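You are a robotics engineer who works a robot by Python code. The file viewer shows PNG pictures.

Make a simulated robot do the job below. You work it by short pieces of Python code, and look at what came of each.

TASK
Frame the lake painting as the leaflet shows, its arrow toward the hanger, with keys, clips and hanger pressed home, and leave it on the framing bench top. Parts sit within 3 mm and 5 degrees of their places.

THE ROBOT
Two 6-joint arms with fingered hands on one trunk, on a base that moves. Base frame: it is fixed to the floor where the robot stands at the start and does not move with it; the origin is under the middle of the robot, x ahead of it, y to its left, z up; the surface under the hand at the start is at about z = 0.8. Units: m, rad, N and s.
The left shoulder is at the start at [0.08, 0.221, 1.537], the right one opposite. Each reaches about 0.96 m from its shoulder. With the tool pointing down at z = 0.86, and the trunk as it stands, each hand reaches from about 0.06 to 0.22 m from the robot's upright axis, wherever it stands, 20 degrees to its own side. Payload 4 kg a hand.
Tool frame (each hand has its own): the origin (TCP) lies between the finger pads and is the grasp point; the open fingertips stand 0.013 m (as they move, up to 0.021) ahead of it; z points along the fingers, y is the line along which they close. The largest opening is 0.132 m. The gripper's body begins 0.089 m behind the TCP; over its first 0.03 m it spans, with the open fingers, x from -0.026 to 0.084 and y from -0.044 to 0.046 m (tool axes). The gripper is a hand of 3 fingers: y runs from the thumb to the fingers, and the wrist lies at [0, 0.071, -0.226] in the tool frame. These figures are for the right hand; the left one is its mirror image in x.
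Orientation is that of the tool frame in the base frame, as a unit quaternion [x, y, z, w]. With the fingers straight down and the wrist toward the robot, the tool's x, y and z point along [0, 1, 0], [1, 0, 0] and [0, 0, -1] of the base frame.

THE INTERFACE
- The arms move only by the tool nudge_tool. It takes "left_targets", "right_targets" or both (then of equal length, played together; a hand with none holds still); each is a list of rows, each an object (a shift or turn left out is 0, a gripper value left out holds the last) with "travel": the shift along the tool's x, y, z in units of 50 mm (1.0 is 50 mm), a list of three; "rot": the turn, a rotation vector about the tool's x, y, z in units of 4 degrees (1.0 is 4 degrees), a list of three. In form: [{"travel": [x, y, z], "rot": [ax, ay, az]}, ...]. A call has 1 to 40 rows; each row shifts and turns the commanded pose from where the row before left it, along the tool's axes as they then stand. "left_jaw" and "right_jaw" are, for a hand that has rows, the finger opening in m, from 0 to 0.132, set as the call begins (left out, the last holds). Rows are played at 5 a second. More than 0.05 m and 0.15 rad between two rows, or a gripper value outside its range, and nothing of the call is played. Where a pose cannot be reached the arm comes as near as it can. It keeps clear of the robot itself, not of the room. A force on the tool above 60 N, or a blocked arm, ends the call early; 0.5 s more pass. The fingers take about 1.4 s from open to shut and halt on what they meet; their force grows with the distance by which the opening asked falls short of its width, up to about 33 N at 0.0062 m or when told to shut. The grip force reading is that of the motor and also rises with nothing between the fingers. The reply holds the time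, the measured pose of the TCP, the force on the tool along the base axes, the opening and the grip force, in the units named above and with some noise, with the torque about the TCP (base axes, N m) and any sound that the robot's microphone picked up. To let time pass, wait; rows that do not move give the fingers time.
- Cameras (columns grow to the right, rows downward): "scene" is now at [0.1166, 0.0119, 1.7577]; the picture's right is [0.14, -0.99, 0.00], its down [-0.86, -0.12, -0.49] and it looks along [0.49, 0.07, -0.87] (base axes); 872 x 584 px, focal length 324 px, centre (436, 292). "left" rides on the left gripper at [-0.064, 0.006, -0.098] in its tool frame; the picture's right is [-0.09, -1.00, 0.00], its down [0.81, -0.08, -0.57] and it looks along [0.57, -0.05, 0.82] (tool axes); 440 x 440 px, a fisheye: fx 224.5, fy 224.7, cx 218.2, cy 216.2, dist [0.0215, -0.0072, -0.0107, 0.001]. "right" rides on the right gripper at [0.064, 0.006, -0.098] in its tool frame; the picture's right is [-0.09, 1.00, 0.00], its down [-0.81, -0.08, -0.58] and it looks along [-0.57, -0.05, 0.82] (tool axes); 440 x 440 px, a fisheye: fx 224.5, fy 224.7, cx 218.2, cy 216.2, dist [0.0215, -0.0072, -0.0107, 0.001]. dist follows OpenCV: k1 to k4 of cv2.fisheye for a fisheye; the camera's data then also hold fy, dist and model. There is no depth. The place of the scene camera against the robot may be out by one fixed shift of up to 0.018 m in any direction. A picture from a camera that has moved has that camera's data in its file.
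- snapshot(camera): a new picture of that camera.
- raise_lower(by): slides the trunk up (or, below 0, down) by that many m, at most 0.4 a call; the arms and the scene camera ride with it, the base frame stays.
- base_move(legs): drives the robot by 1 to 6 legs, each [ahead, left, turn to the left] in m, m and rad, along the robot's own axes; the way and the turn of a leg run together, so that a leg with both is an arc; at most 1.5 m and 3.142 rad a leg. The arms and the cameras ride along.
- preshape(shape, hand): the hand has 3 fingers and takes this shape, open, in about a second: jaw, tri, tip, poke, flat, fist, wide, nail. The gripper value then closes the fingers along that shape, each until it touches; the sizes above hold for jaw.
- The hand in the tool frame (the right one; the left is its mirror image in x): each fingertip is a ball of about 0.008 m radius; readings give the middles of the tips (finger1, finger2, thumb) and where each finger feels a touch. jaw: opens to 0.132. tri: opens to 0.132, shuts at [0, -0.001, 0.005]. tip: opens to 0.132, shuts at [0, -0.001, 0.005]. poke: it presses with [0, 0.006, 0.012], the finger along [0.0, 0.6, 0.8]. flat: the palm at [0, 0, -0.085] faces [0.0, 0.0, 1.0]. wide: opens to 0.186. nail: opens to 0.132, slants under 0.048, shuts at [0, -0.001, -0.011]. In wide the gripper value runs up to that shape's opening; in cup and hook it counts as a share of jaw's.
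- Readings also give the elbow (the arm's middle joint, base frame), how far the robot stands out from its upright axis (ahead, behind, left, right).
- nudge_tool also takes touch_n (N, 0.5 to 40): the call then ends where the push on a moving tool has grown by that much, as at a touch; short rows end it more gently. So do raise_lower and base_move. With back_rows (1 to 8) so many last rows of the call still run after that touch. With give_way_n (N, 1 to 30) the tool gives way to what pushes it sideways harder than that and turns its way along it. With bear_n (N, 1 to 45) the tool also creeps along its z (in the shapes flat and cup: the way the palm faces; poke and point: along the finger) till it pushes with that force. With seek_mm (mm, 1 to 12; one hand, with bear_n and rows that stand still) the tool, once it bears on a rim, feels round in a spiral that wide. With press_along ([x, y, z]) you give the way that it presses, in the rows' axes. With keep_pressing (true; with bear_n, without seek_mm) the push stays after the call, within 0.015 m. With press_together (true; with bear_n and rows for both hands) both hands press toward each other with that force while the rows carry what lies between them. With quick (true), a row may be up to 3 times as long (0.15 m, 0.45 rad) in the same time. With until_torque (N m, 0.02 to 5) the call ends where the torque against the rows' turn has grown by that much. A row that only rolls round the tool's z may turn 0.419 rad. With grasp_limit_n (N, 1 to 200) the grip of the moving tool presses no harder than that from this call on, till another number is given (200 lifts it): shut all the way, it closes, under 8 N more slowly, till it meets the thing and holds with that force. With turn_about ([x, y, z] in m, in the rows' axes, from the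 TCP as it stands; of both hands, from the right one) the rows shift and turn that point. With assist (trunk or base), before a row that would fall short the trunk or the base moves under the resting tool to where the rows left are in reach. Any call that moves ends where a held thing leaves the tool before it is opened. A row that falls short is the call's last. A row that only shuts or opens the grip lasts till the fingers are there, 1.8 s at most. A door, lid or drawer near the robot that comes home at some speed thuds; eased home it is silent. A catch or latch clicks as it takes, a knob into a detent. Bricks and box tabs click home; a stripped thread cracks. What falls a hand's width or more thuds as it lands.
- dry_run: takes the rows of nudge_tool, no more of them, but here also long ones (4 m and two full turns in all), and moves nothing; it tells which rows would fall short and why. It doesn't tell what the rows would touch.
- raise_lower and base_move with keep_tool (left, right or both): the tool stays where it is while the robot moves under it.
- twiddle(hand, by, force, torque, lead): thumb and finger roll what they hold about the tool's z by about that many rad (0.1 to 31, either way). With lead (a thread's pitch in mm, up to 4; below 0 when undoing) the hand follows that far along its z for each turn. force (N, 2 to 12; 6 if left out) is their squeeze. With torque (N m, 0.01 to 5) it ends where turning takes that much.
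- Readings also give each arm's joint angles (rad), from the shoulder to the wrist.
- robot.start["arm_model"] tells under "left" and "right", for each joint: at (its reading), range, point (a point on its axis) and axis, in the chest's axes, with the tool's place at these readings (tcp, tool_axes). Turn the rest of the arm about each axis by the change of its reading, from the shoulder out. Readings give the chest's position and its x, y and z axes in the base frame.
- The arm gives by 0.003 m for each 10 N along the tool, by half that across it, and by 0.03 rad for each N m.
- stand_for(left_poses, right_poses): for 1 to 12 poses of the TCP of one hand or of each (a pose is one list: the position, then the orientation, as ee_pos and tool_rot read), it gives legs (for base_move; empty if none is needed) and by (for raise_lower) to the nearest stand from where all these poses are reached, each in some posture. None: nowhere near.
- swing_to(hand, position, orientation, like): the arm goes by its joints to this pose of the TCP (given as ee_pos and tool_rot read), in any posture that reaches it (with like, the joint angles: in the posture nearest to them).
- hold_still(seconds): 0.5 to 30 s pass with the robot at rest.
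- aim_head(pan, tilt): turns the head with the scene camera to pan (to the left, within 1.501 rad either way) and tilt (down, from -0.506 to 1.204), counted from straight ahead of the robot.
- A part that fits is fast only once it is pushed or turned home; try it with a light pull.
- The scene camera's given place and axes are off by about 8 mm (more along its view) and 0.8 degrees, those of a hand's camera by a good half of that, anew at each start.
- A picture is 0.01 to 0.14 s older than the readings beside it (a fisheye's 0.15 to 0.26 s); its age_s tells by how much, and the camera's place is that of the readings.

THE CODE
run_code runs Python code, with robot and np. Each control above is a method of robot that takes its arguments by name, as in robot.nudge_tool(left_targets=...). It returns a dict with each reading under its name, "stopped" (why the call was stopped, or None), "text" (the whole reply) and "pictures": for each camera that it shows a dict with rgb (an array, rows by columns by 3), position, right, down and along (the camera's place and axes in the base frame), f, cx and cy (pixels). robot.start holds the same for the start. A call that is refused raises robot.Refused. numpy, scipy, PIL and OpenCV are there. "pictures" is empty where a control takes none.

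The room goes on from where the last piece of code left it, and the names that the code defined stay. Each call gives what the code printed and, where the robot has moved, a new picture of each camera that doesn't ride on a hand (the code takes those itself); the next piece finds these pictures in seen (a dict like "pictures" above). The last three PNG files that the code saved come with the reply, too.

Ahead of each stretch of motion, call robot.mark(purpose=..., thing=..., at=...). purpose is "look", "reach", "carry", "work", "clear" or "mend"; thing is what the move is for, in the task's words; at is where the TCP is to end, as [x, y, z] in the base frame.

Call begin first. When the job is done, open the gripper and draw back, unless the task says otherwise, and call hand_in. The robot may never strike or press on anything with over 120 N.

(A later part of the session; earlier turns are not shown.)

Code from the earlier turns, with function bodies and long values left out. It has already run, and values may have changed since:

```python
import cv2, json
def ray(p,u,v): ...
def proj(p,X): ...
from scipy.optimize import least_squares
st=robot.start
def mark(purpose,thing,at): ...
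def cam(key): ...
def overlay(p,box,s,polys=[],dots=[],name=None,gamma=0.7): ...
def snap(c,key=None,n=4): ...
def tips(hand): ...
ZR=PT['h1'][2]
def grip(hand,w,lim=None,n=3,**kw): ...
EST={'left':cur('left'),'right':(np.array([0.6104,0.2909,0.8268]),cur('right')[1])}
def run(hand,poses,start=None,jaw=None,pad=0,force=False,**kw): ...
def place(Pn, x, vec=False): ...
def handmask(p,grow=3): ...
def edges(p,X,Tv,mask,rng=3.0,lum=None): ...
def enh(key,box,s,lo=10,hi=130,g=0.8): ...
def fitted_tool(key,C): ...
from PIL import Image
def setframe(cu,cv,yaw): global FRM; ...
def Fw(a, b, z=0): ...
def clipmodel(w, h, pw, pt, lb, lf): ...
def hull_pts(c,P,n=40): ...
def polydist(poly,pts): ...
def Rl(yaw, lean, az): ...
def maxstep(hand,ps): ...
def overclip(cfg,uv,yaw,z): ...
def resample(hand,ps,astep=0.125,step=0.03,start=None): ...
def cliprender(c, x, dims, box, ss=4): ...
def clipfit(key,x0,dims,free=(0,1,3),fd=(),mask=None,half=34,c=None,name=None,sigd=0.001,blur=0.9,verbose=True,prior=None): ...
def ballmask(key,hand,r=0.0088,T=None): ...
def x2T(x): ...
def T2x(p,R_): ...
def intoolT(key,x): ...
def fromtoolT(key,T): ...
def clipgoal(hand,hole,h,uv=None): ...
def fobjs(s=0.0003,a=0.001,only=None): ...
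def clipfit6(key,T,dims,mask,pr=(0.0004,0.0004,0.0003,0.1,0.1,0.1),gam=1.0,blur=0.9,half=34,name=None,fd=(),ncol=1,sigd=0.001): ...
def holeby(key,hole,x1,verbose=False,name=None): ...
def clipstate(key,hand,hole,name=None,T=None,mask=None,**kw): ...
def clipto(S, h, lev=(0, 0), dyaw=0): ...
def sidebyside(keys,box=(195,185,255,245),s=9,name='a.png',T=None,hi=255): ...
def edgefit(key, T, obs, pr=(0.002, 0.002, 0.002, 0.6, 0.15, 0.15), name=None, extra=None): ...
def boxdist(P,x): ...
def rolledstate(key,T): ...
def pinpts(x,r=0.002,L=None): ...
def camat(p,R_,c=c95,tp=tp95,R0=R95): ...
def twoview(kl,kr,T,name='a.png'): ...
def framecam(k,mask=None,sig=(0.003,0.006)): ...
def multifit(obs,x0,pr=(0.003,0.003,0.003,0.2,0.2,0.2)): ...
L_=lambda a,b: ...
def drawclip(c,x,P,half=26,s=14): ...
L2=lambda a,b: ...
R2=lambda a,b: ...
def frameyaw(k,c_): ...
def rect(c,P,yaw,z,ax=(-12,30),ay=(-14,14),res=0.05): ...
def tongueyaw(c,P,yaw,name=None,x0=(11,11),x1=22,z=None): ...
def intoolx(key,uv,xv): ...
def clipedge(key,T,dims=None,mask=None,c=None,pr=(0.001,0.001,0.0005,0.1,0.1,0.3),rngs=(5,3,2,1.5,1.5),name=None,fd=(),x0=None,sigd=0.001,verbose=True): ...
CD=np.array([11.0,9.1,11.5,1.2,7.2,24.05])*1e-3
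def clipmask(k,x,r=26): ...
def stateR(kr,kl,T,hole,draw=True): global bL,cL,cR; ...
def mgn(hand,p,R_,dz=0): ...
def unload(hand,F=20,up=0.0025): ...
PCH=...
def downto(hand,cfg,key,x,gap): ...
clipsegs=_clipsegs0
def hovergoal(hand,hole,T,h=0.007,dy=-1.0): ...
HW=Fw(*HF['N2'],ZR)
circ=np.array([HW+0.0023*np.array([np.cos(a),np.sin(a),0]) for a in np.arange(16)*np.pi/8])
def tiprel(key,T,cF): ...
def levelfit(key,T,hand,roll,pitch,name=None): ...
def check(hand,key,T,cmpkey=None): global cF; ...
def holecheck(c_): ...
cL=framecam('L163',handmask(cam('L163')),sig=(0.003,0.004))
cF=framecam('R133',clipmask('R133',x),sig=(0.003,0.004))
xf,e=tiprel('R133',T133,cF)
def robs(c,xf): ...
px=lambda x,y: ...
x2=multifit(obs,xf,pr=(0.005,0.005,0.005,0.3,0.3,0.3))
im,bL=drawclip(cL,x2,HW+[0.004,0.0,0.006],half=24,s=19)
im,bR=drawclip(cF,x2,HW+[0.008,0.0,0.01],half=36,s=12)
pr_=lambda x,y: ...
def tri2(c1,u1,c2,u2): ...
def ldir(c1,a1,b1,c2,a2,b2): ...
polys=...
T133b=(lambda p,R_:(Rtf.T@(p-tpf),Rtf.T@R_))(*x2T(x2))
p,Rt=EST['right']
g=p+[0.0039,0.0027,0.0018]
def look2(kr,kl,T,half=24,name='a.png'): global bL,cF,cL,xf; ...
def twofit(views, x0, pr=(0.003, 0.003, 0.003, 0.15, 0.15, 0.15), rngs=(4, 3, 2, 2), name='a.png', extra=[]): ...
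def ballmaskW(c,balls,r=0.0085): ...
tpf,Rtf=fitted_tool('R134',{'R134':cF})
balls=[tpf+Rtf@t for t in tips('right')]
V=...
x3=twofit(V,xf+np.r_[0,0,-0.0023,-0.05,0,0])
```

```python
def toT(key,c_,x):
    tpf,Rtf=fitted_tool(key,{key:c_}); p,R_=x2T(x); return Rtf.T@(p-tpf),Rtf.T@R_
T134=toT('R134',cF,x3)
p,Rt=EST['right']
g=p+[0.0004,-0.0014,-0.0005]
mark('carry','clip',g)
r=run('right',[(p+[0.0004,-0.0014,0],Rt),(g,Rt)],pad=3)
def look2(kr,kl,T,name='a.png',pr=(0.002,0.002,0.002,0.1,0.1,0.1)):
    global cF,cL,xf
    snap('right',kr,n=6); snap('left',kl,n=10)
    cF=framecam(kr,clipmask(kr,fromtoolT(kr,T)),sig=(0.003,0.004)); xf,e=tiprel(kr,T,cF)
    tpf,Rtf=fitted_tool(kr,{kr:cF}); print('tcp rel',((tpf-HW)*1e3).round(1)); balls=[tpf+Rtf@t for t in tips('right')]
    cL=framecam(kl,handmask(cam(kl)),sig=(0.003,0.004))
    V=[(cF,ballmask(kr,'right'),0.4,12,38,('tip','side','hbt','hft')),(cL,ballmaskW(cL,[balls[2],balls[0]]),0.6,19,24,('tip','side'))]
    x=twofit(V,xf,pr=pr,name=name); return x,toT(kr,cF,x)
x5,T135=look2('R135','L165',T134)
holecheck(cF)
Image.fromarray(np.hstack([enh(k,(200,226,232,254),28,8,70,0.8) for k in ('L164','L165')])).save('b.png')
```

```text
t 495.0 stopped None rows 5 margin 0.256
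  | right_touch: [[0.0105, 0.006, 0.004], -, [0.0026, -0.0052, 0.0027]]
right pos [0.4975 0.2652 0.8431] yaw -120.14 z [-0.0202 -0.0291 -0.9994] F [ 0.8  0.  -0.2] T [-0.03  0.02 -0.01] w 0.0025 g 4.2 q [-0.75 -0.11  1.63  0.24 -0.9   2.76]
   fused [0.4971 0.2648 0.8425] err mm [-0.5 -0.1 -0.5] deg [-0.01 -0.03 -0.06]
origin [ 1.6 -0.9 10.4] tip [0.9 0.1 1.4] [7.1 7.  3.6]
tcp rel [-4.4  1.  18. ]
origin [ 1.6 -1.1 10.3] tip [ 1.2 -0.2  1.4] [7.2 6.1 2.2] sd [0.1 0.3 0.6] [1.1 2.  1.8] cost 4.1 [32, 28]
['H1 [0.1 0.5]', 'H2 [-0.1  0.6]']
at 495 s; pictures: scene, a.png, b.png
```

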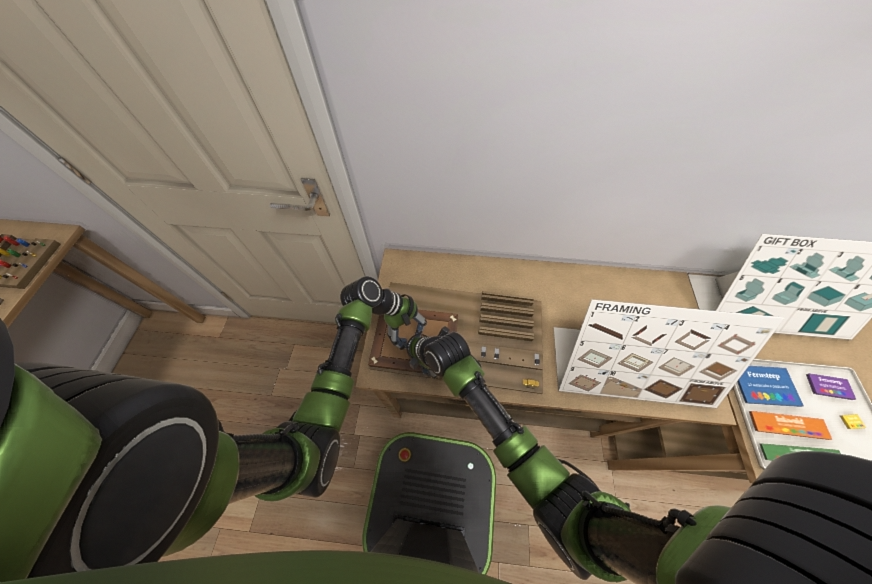

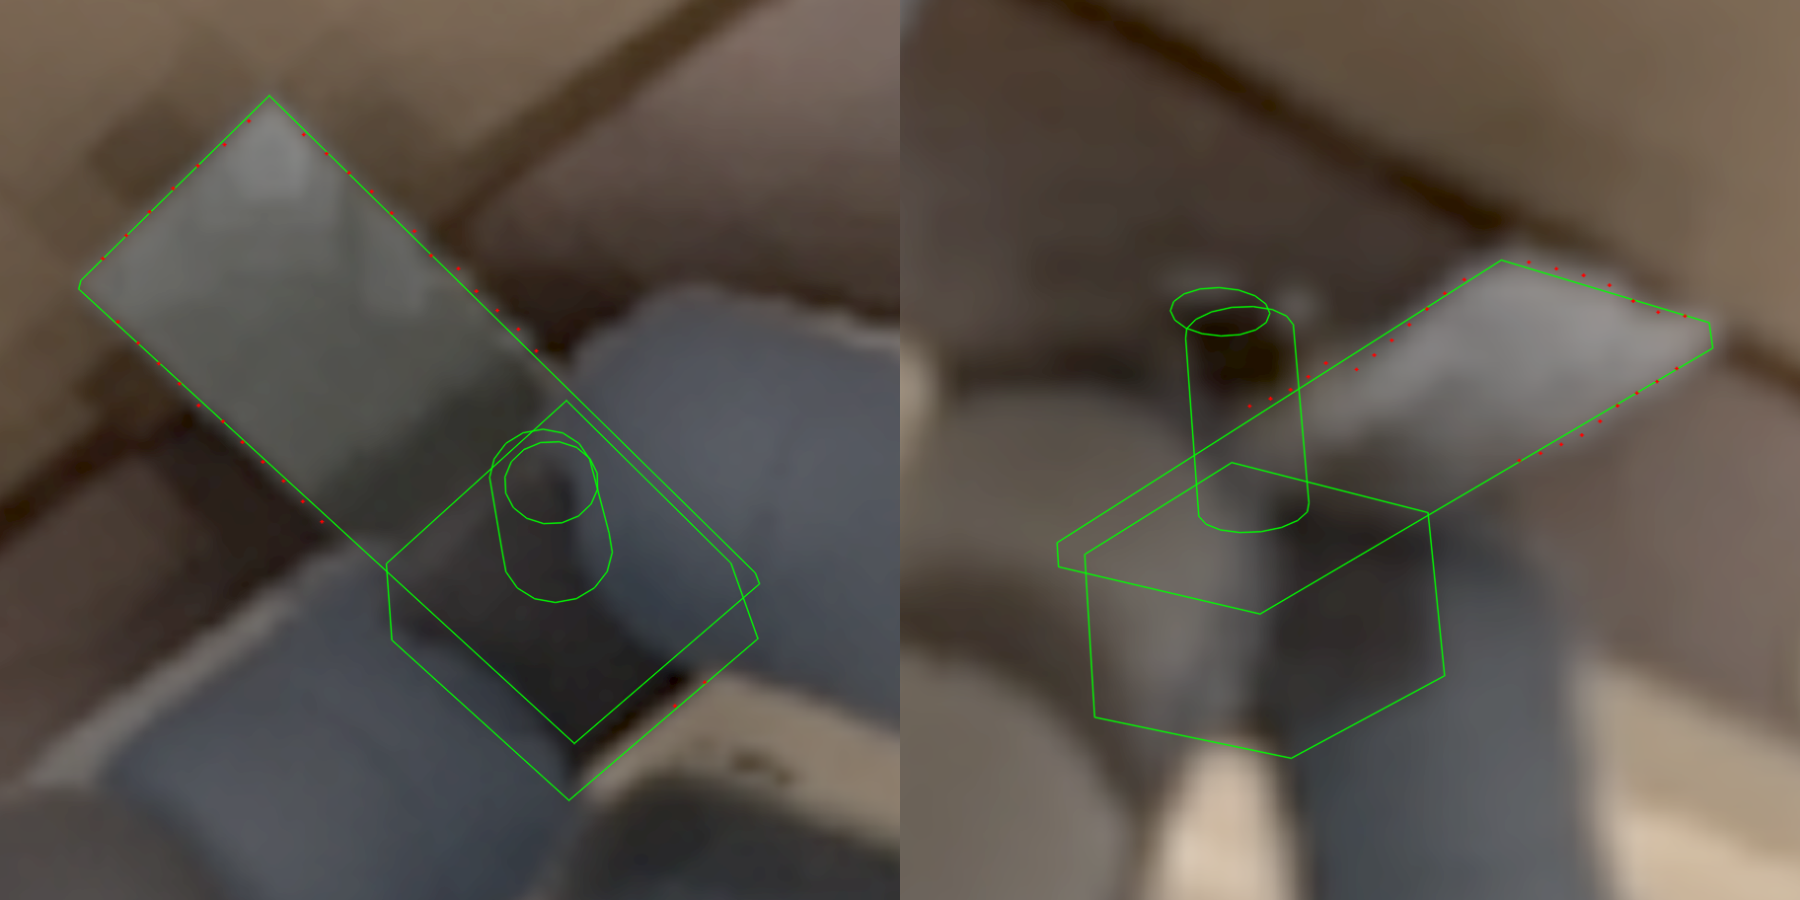

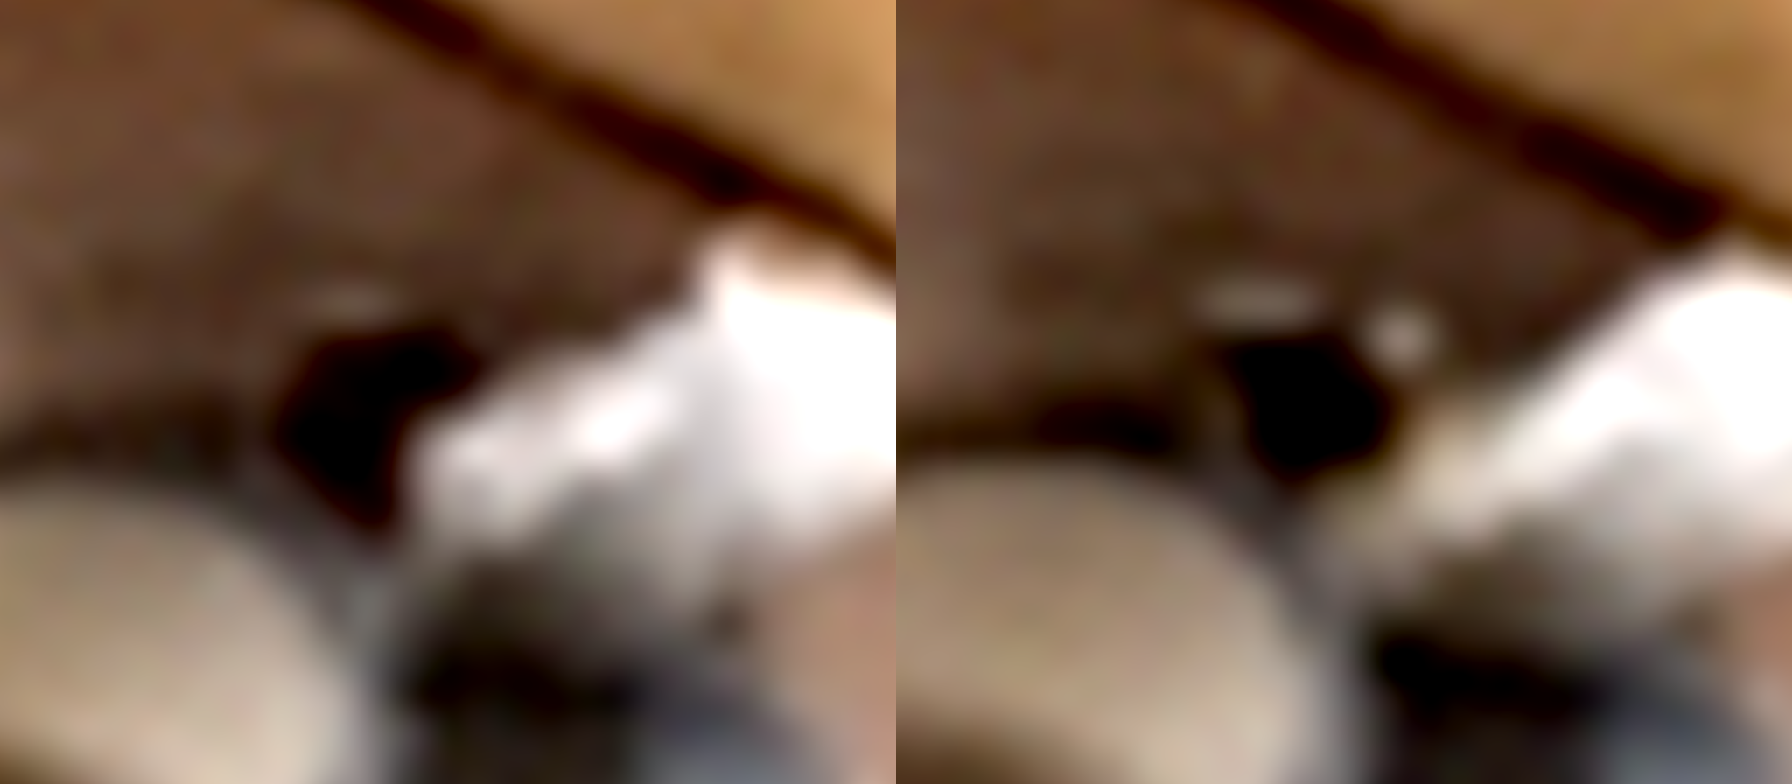

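```python
p,Rt=EST['right']
g=p+[-0.001,0.0003,-0.0004]
mark('carry','clip',g)
r=run('right',[(g,Rt)],pad=3)
x6,T136=look2('R136','L166',T135)
holecheck(cF)
Image.fromarray(np.hstack([enh(k,(200,226,232,254),28,8,70,0.8) for k in ('L165','L166')])).save('b.png')
```

```text
t 495.9 stopped None rows 4 margin 0.252
  | right_touch: [[0.0101, 0.0054, 0.0041], -, [0.0029, -0.0052, 0.0027]]
right pos [0.4974 0.2659 0.8434] yaw -120.14 z [-0.0202 -0.0291 -0.9994] F [-0.1 -0.1 -0.5] T [ 0.02 -0.02 -0.01] w 0.0025 g 4.2 q [-0.75 -0.11  1.63  0.24 -0.9   2.76]
   fused [0.4965 0.2651 0.8426] err mm [-0.1 -0.2 -0.1] deg [ 0.04 -0.03  0.06]
origin [ 0.3 -1.2  9.4] tip [-0.2 -0.3  0.4] [7.1 6.3 2.1]
tcp rel [-5.8  0.9 17. ]
origin [ 0.3 -1.4  9.7] tip [-0.3 -0.7  0.7] [7.7 5.  3.1] sd [0.1 0.3 0.6] [1.1 2.1 1.8] cost 4.4 [32, 28]
['H1 [-0.1  0.3]', 'H2 [-0.2  0.3]']
at 496 s; pictures: scene, a.png, b.png
```

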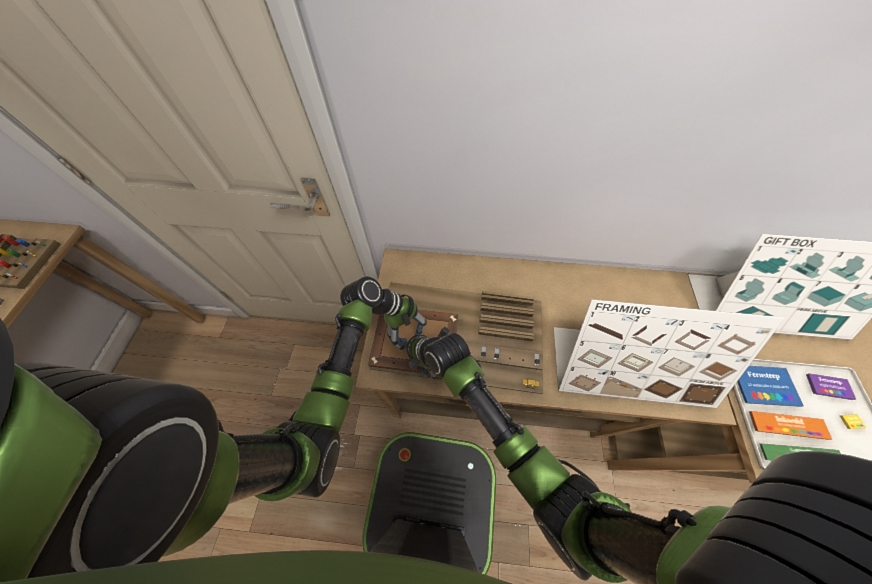

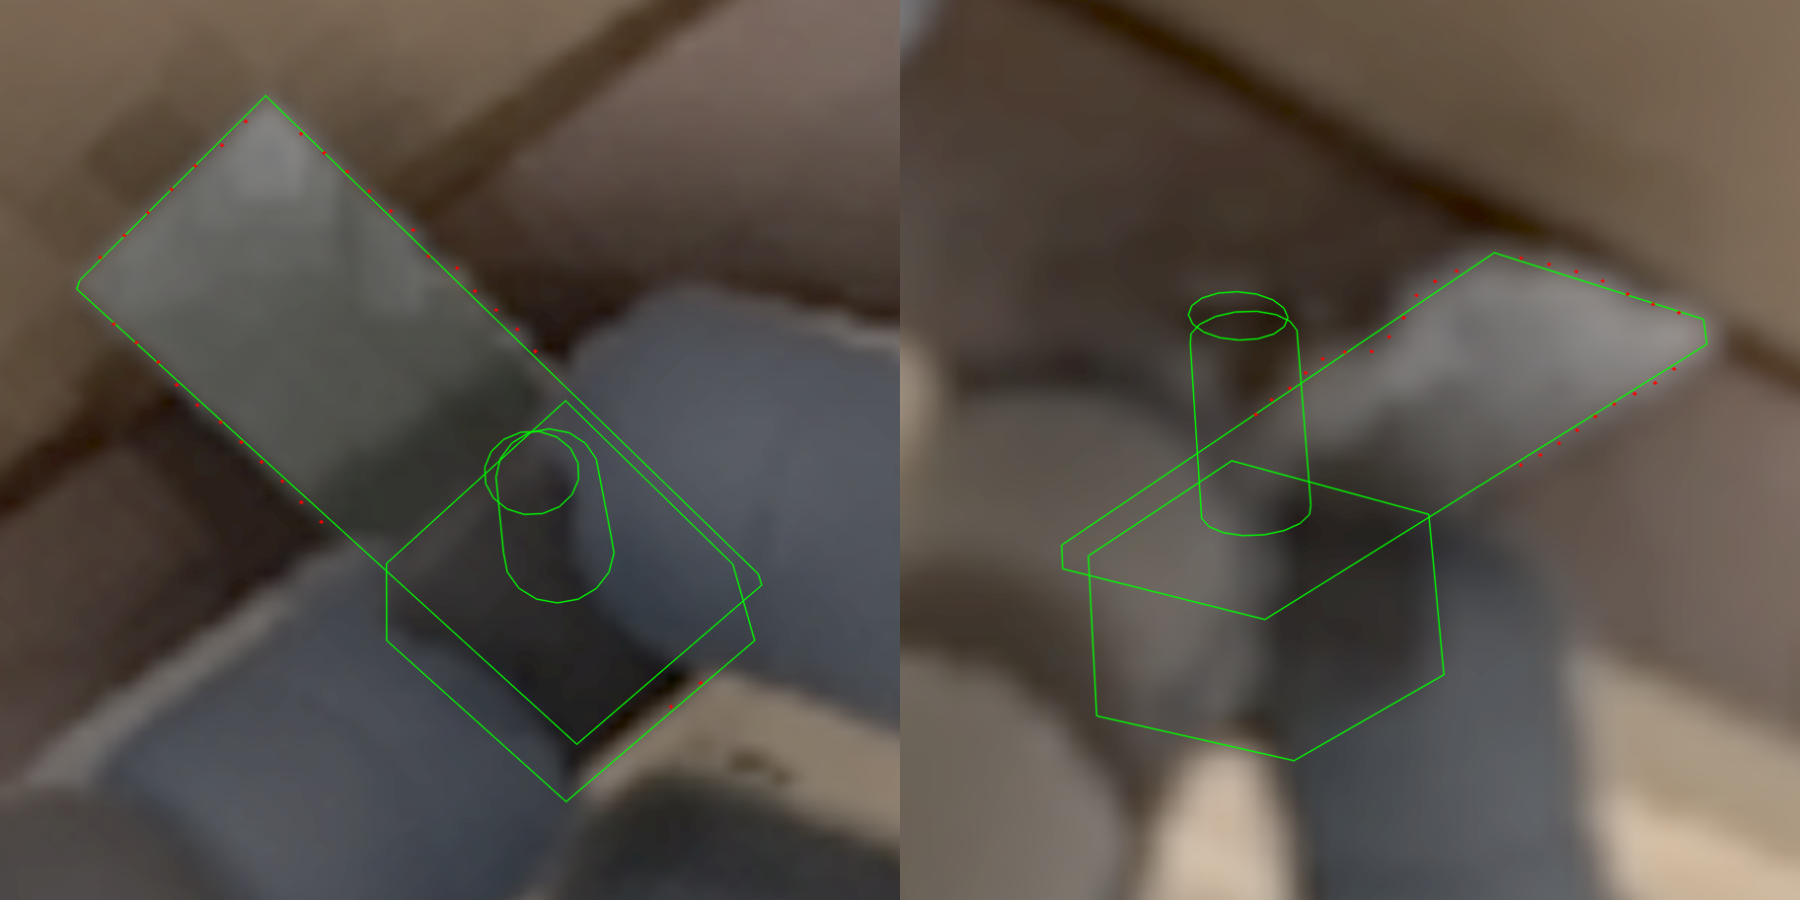

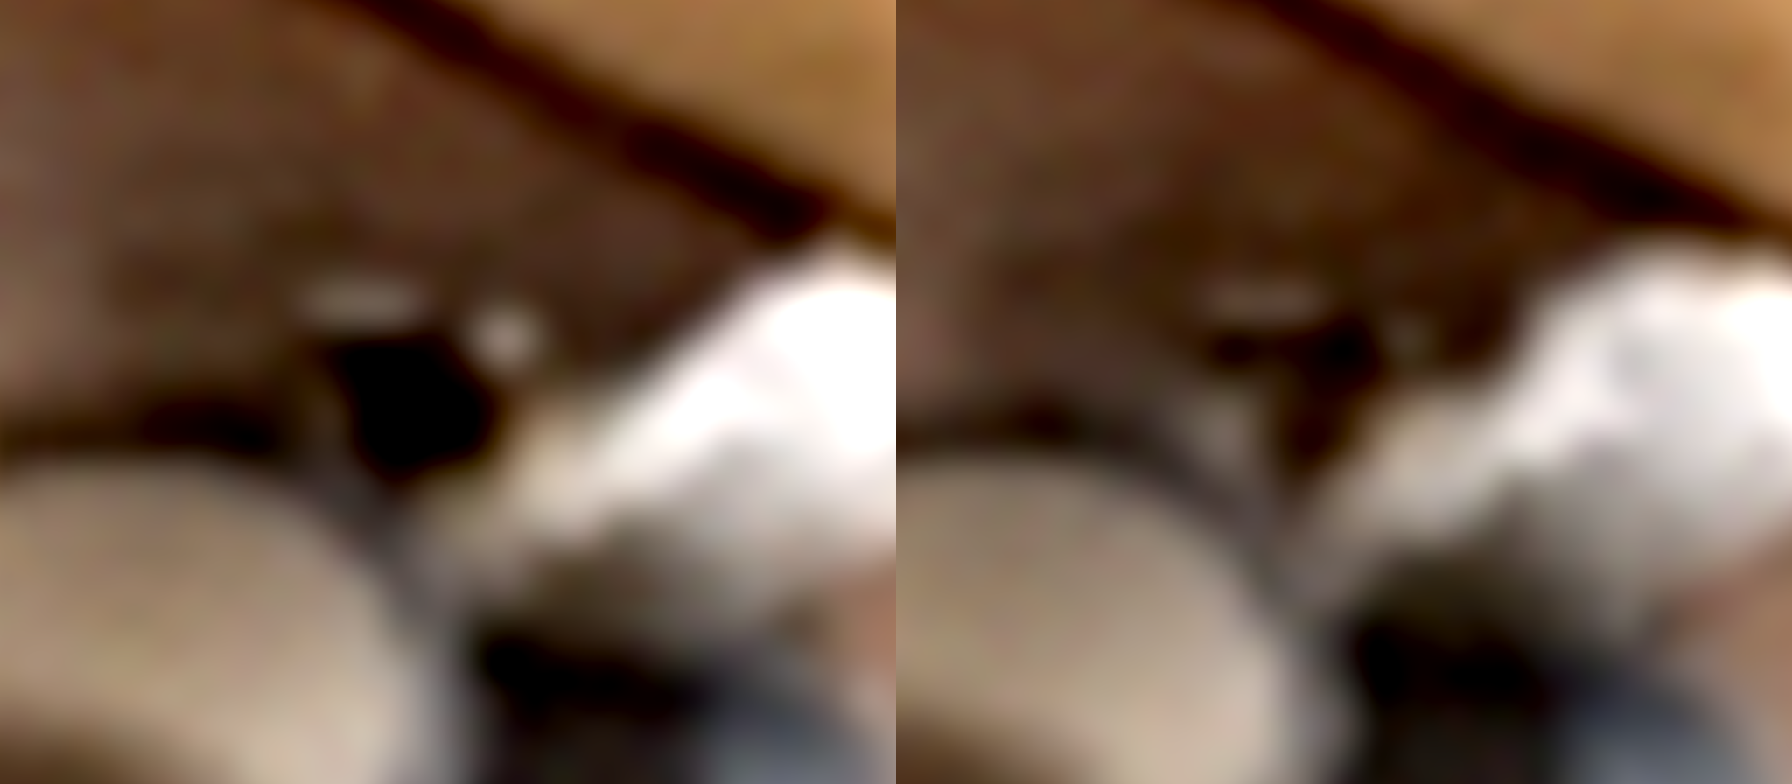

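```python
p,Rt=EST['right']
g=p+[0.0001,0.0007,-0.0024]
mark('carry','clip',g)
r=run('right',[(p+[0.0001,0.0007,0],Rt),(p+[0.0001,0.0007,0],Rt),(p+[0.0001,0.0007,-0.0008],Rt),(p+[0.0001,0.0007,-0.0016],Rt),(g,Rt)],pad=3,touch_n=3)
x7,T137=look2('R137','L167',T136)
sidebyside(['R136','R137'],box=(170,140,250,235),s=9,name='c.png',T=T136)
Image.fromarray(np.hstack([enh(k,(200,226,232,254),28,8,70,0.8) for k in ('L166','L167')])).save('b.png')
print(tips('right').round(4))
```

```text
t 497.7 stopped None rows 8 margin 0.252
  | right_touch: [[0.0103, 0.0051, 0.0044], -, [0.0026, -0.0059, 0.0033]]
right pos [0.4961 0.2661 0.8408] yaw -120.14 z [-0.0202 -0.0291 -0.9994] F [ 0.5 -0.5 -0.4] T [ 0.01 -0.   -0.03] w 0.0025 g 4.1 q [-0.75 -0.11  1.62  0.24 -0.89  2.76]
   fused [0.4954 0.2653 0.8404] err mm [-1.3 -0.7  0.1] deg [-0.03  0.05 -0.02]
origin [-0.  -0.7  7.4] tip [-0.6  0.  -1.6] [7.7 5.  3.1]
tcp rel [-6.   1.6 14.7]
origin [ 0.2 -0.7  6.7] tip [ 0.2 -0.1 -2.3] [ 7.9  3.5 -0.3] sd [0.1 0.3 0.5] [1.1 2.1 1.7] cost 8.0 [33, 28]
[[ 0.0118  0.0073  0.0049]
 [-0.0115  0.005   0.0034]
 [-0.0004 -0.0083  0.0032]]
at 498 s; pictures: scene, a.png, c.png, b.png
```

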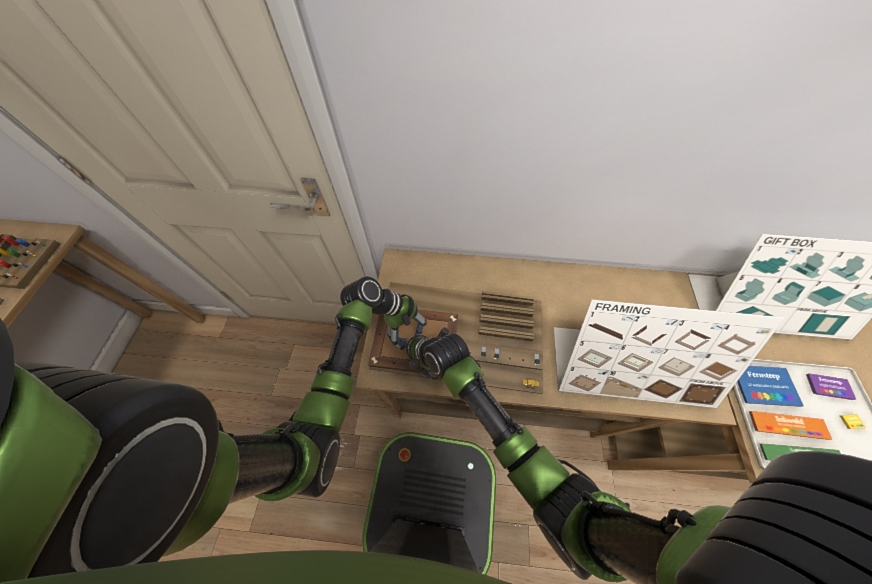

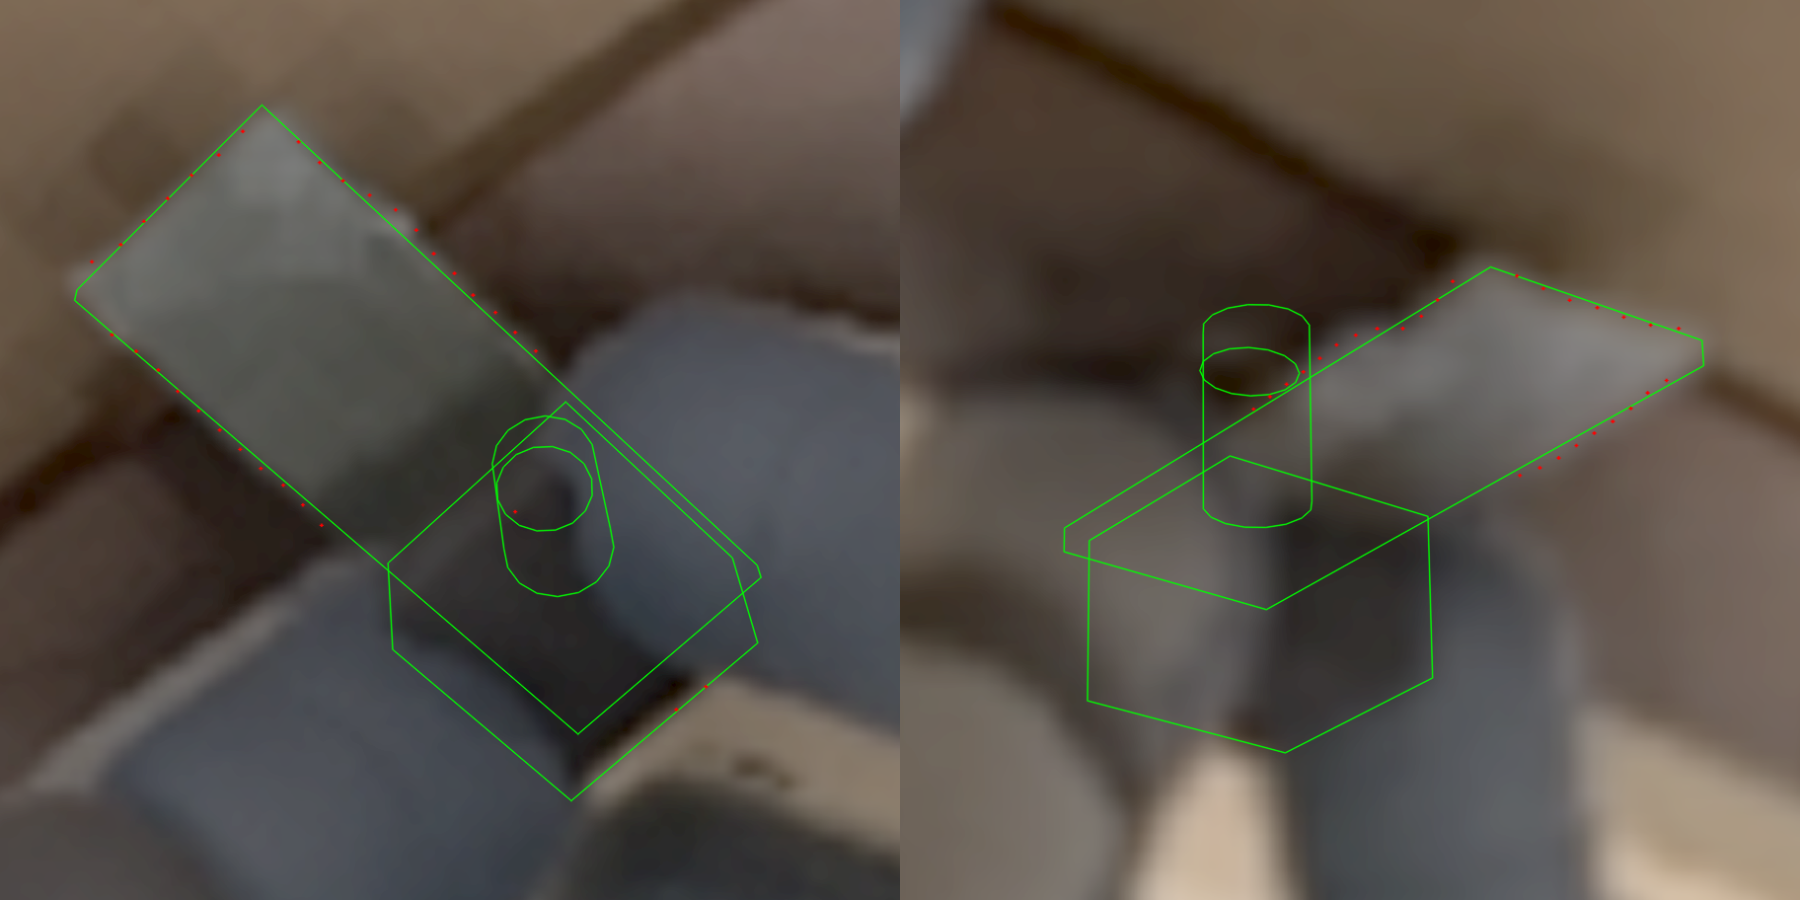

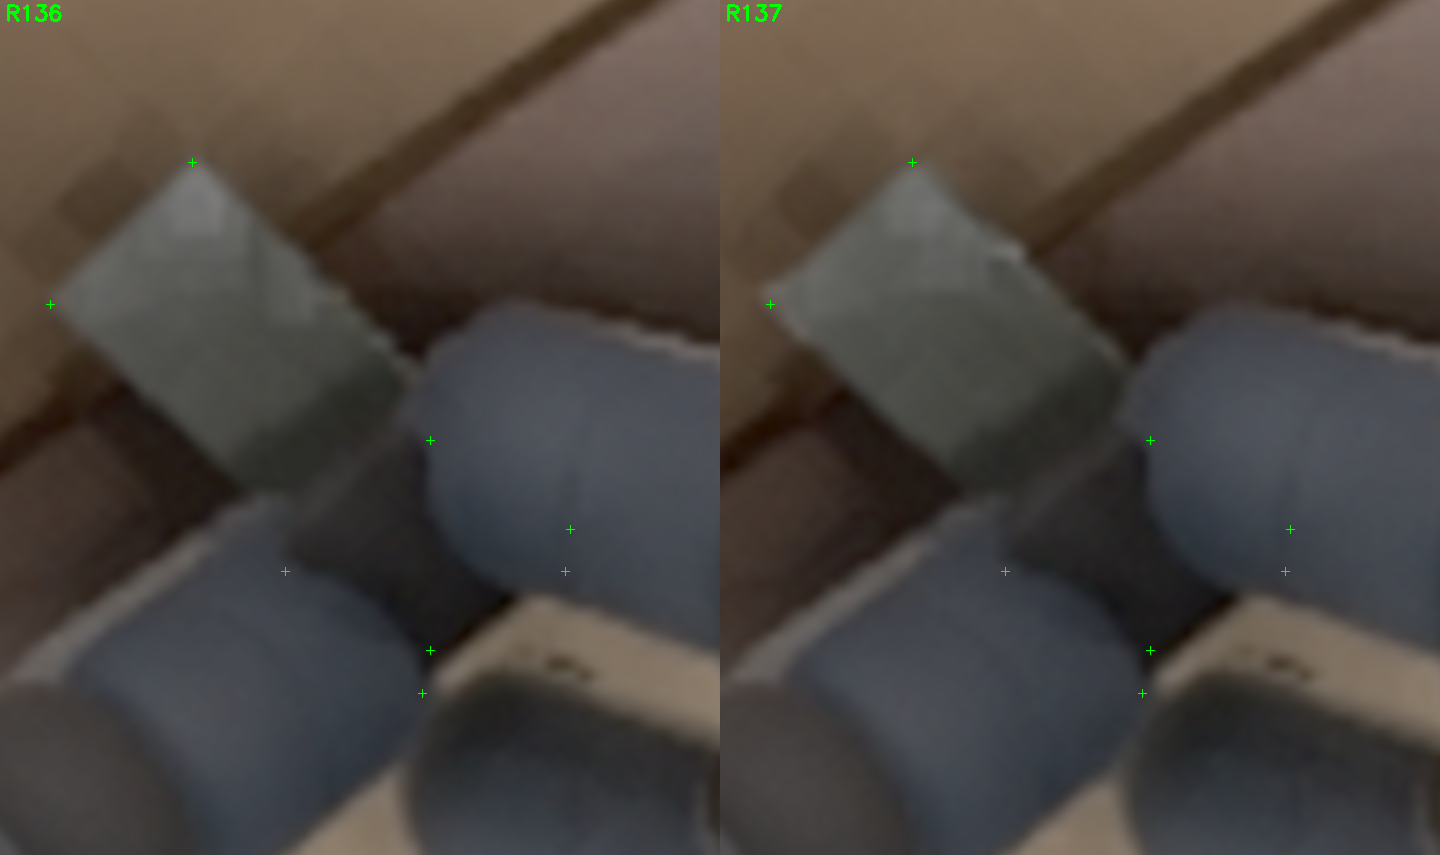

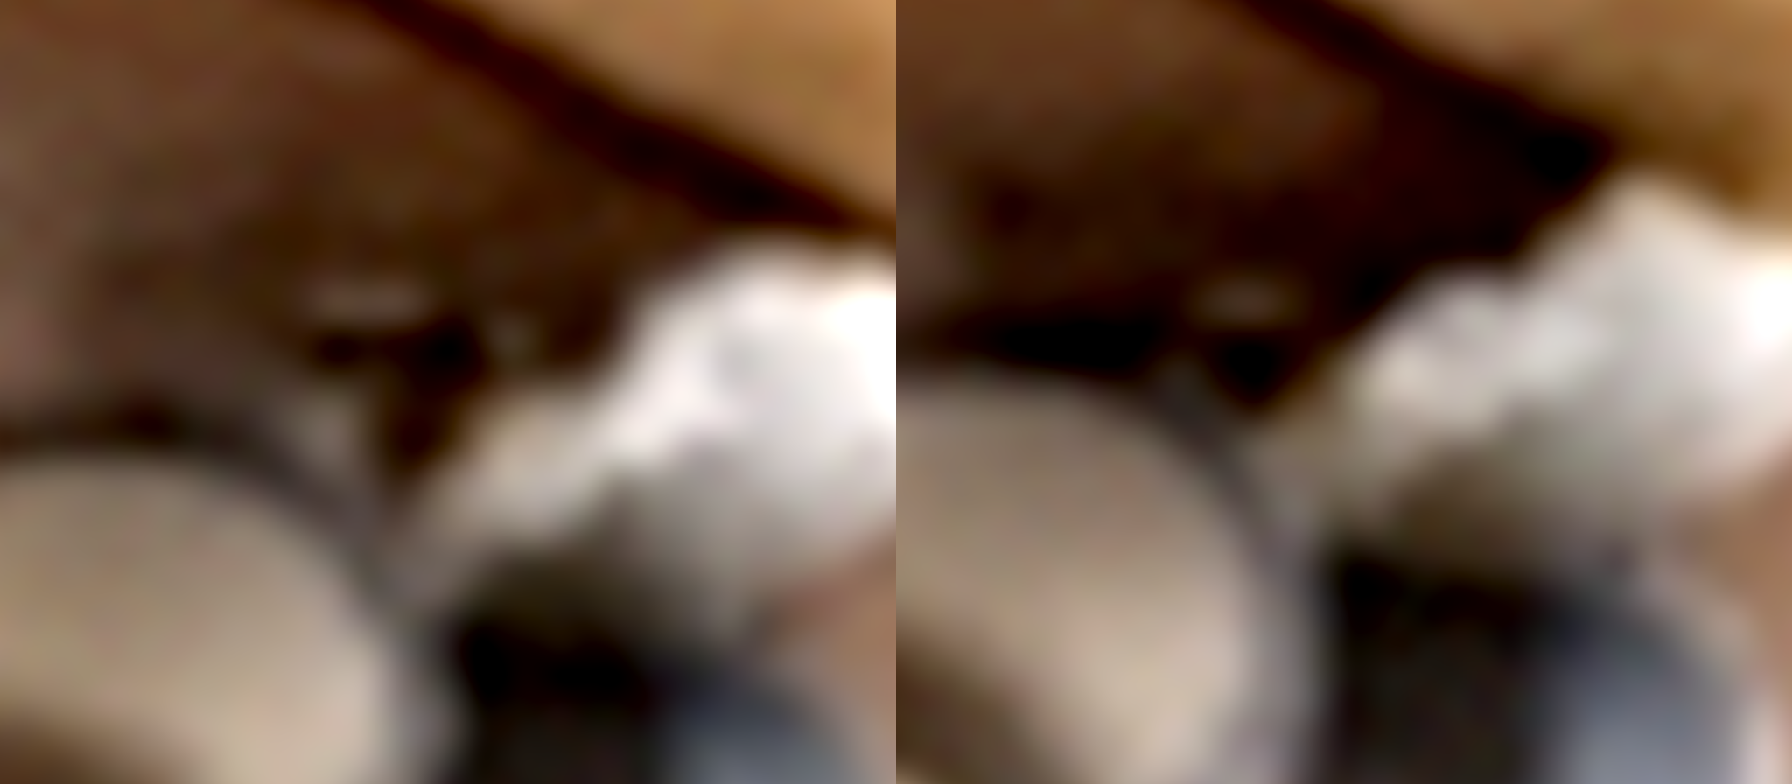

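```python
p,Rt=EST['right']
g=p+[0,0.0002,-0.0014]
mark('carry','clip',g)
r=run('right',[(p+[0,0.0002,-0.0007],Rt),(g,Rt)],pad=2,touch_n=3)
x8,T138=look2('R138','L168',T137,name=None)
if x8[2]-ZR<0.007 and abs(st['right_wrist_force'][2])<3:
    r=grip('right',0.012,n=4)
    xg=x8.copy(); xg[2]=ZR+0.002; xg[4:]=0
    x9,T139=look2('R139','L169',toT('R138',cF,xg),pr=(0.002,0.002,0.003,0.15,0.1,0.1))
    sidebyside(['R138','R139'],box=(170,135,250,230),s=9,name='c.png')
```

```text
t 498.7 stopped None rows 4 margin 0.254
  | right_touch: [[0.01, 0.0054, 0.0038], -, [0.0032, -0.0045, 0.0031]]
right pos [0.4944 0.2666 0.8393] yaw -120.03 z [-0.0202 -0.0291 -0.9994] F [ 0.4 -0.7  0.2] T [-0.   -0.02 -0.01] w 0.0025 g 4.5 q [-0.75 -0.11  1.62  0.24 -0.89  2.76]
   fused [0.4945 0.2662 0.8384] err mm [-2.2 -0.  -0.5] deg [-0.01 -0.03  0.01]
origin [ 0.2 -0.4  5.2] tip [ 0.1  0.1 -3.7] [ 7.9  3.5 -0.4]
tcp rel [-6.   1.9 13.3]
origin [ 0.1 -0.8  6.4] tip [-0.4  0.  -2.6] [8.7 5.9 2.7] sd [0.2 0.3 0.6] [1.1 2.1 1.9] cost 6.1 [32, 28]
t 500.4 stopped None
  | right_touch: [-, -, [0.0016, -0.0161, 0.0134]]
right pos [0.4944 0.2665 0.8394] yaw -120.14 z [-0.0202 -0.0291 -0.9994] F [-0.4 -1.3  1.1] T [-0.02  0.02 -0.01] w 0.0128 g 0.0 q [-0.75 -0.11  1.62  0.24 -0.89  2.76]
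   tips [[0.0113, 0.0135, 0.0054], [-0.0121, 0.0127, 0.0051], [0.0003, -0.0148, 0.0035]]
origin [ 0.2 -0.8  2.4] tip [ 0.2 -0.8 -6.6] [ 8.7 -0.   0.1]
tcp rel [-6.   1.9 13.7]
origin [-0.5 -0.3  3.2] tip [-0.8  0.2 -5.8] [-1.6  3.6  2.2] sd [0.2 0.3 0.6] [1.  2.1 2.1] cost 13.6 [37, 31]
at 500 s; pictures: scene, a.png, c.png
```

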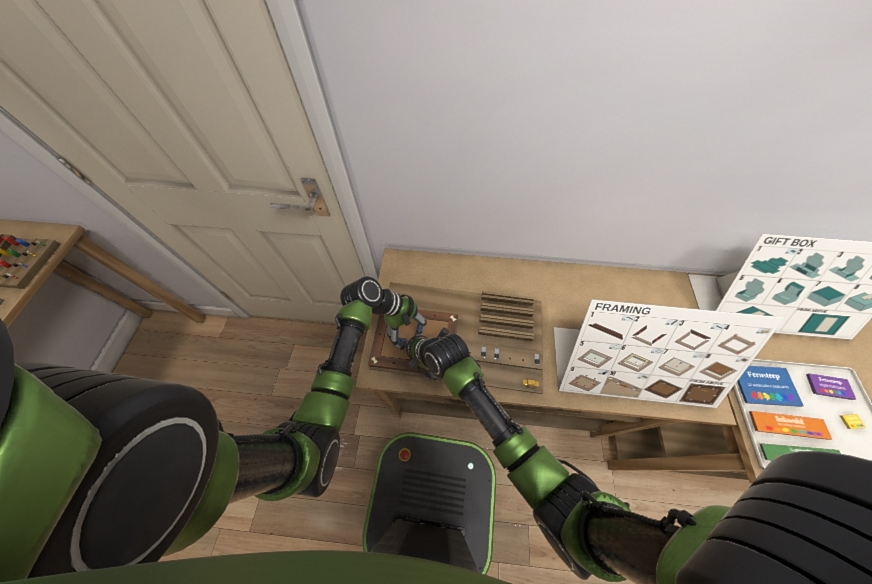

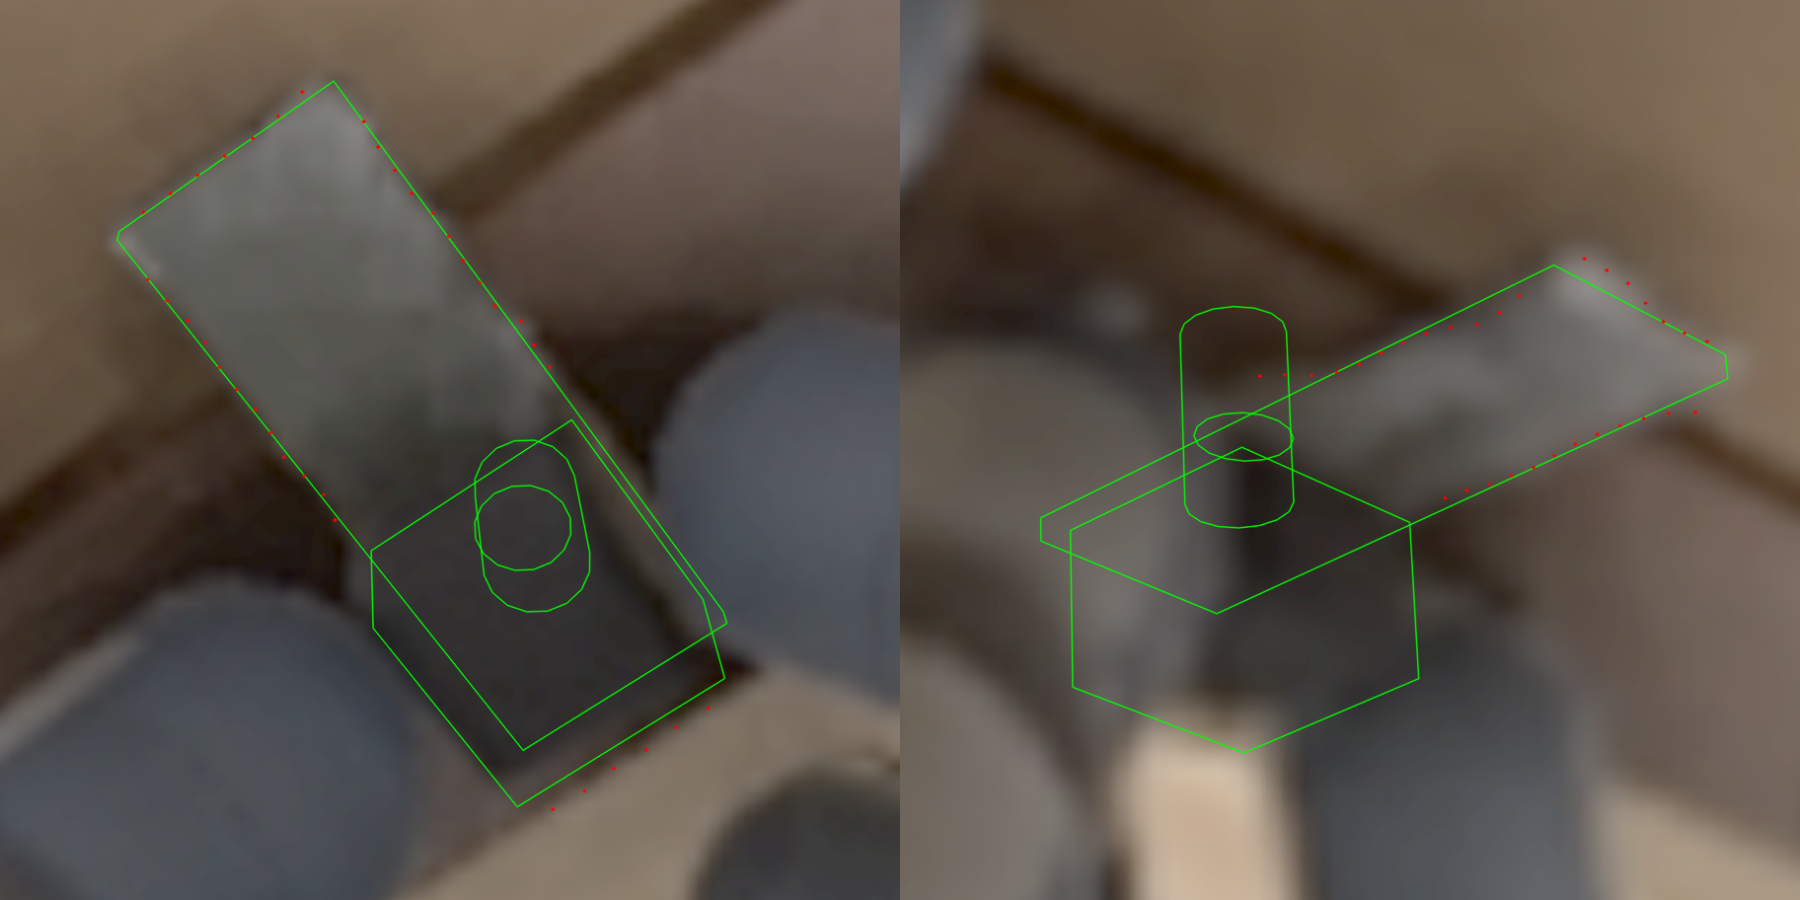

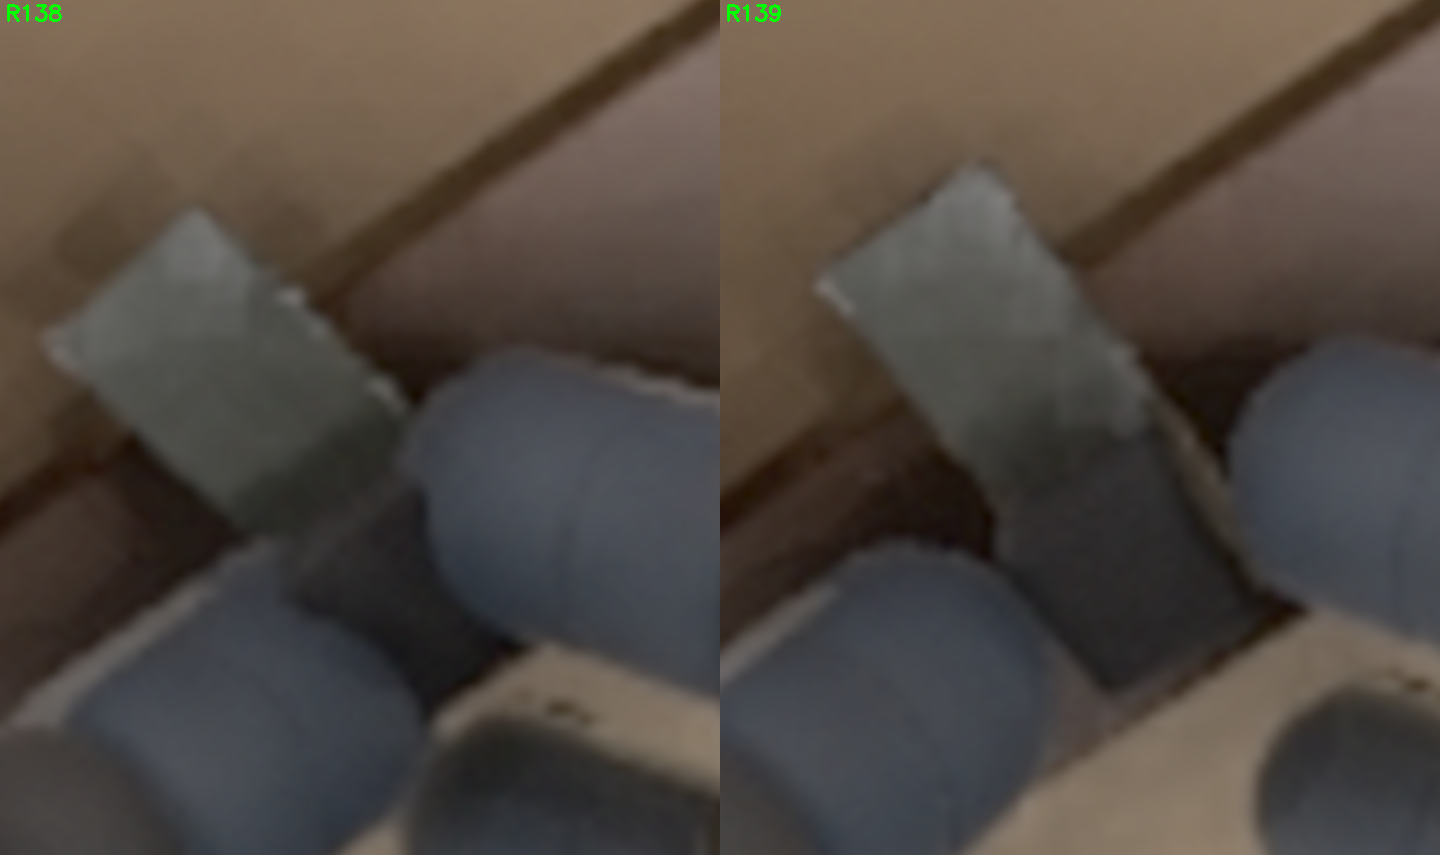

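```python
tongueyaw(cF,HW,FRM[2],z=ZR+0.002,name='b.png')
tpf,Rtf=fitted_tool('R139',{'R139':cF}); p,Rt=EST['right']
g=p+(HW+[0,0,0.0112]-Rtf@PCH['right_near']-tpf); print(((g-p)*1e3).round(1))
mark('reach','clip',g)
r=run('right',[(p+(g-p)*[0,0,0.6],Rt),(g,Rt)],pad=1)
r=grip('right',0.0,lim=10,n=4)
snap('right','R140',n=6); xg=np.r_[HW+[0,0,0.002],0,0,0]; cF=framecam('R140',clipmask('R140',xg),sig=(0.003,0.004))
tongueyaw(cF,HW,FRM[2],z=ZR+0.002,name='a.png'); print('tcp rel',((fitted_tool('R140',{'R140':cF})[0]-HW)*1e3).round(1))
x10,T140=look2('R140','L170',toT('R140',cF,xg),name='c.png',pr=(0.001,0.001,0.002,0.1,0.05,0.05))
```

```text
edge angles -3.8 -4.5 | width 11.7 | mid at 20 mm -1.40 -> -4.0 deg
[0.9 1.5 2.5]
t 501.2 stopped None rows 3 margin 0.25
right pos [0.4959 0.2667 0.841 ] yaw -120.14 z [-0.0202 -0.0291 -0.9994] F [ 0.   0.1 -0.9] T [-0.02 -0.01  0.03] w 0.0111 g 0.0 q [-0.76 -0.1   1.62  0.23 -0.89  2.76]
   fused [0.4955 0.2669 0.8406] err mm [-2.  -0.7 -0.8] deg [ 0.06 -0.03 -0.02]
t 502.7 stopped None
  | right_touch: [[0.0085, 0.0077, 0.006], -, [0.0034, -0.0028, 0.004]]
right pos [0.4959 0.2667 0.841 ] yaw -120.03 z [-0.0202 -0.0291 -0.9994] F [ 0.4 -0.2  0.7] T [-0.04  0.    0.04] w 0.0031 g 9.3 q [-0.76 -0.1   1.62  0.23 -0.89  2.76]
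   tips [[0.0116, 0.0125, 0.0065], [-0.0117, 0.0021, 0.0033], [-0.0004, -0.0076, 0.0024]]
edge angles 0.5 -0.9 | width 11.8 | mid at 20 mm 0.14 -> 0.4 deg
tcp rel [-4.9  3.6 15.5]
origin [-0.2 -0.2  1.8] tip [-0.1 -0.2 -7.2] [-0.2  0.1 -0.1]
tcp rel [-5.1  3.4 15.3]
origin [-0.9 -0.6  3.3] tip [-0.9  0.1 -5.6] [ 1.6  4.8 -0.2] sd [0.2 0.3 0.4] [1.  1.8 1.4] cost 10.5 [36, 31]
at 503 s; pictures: scene, b.png, a.png, c.png
```

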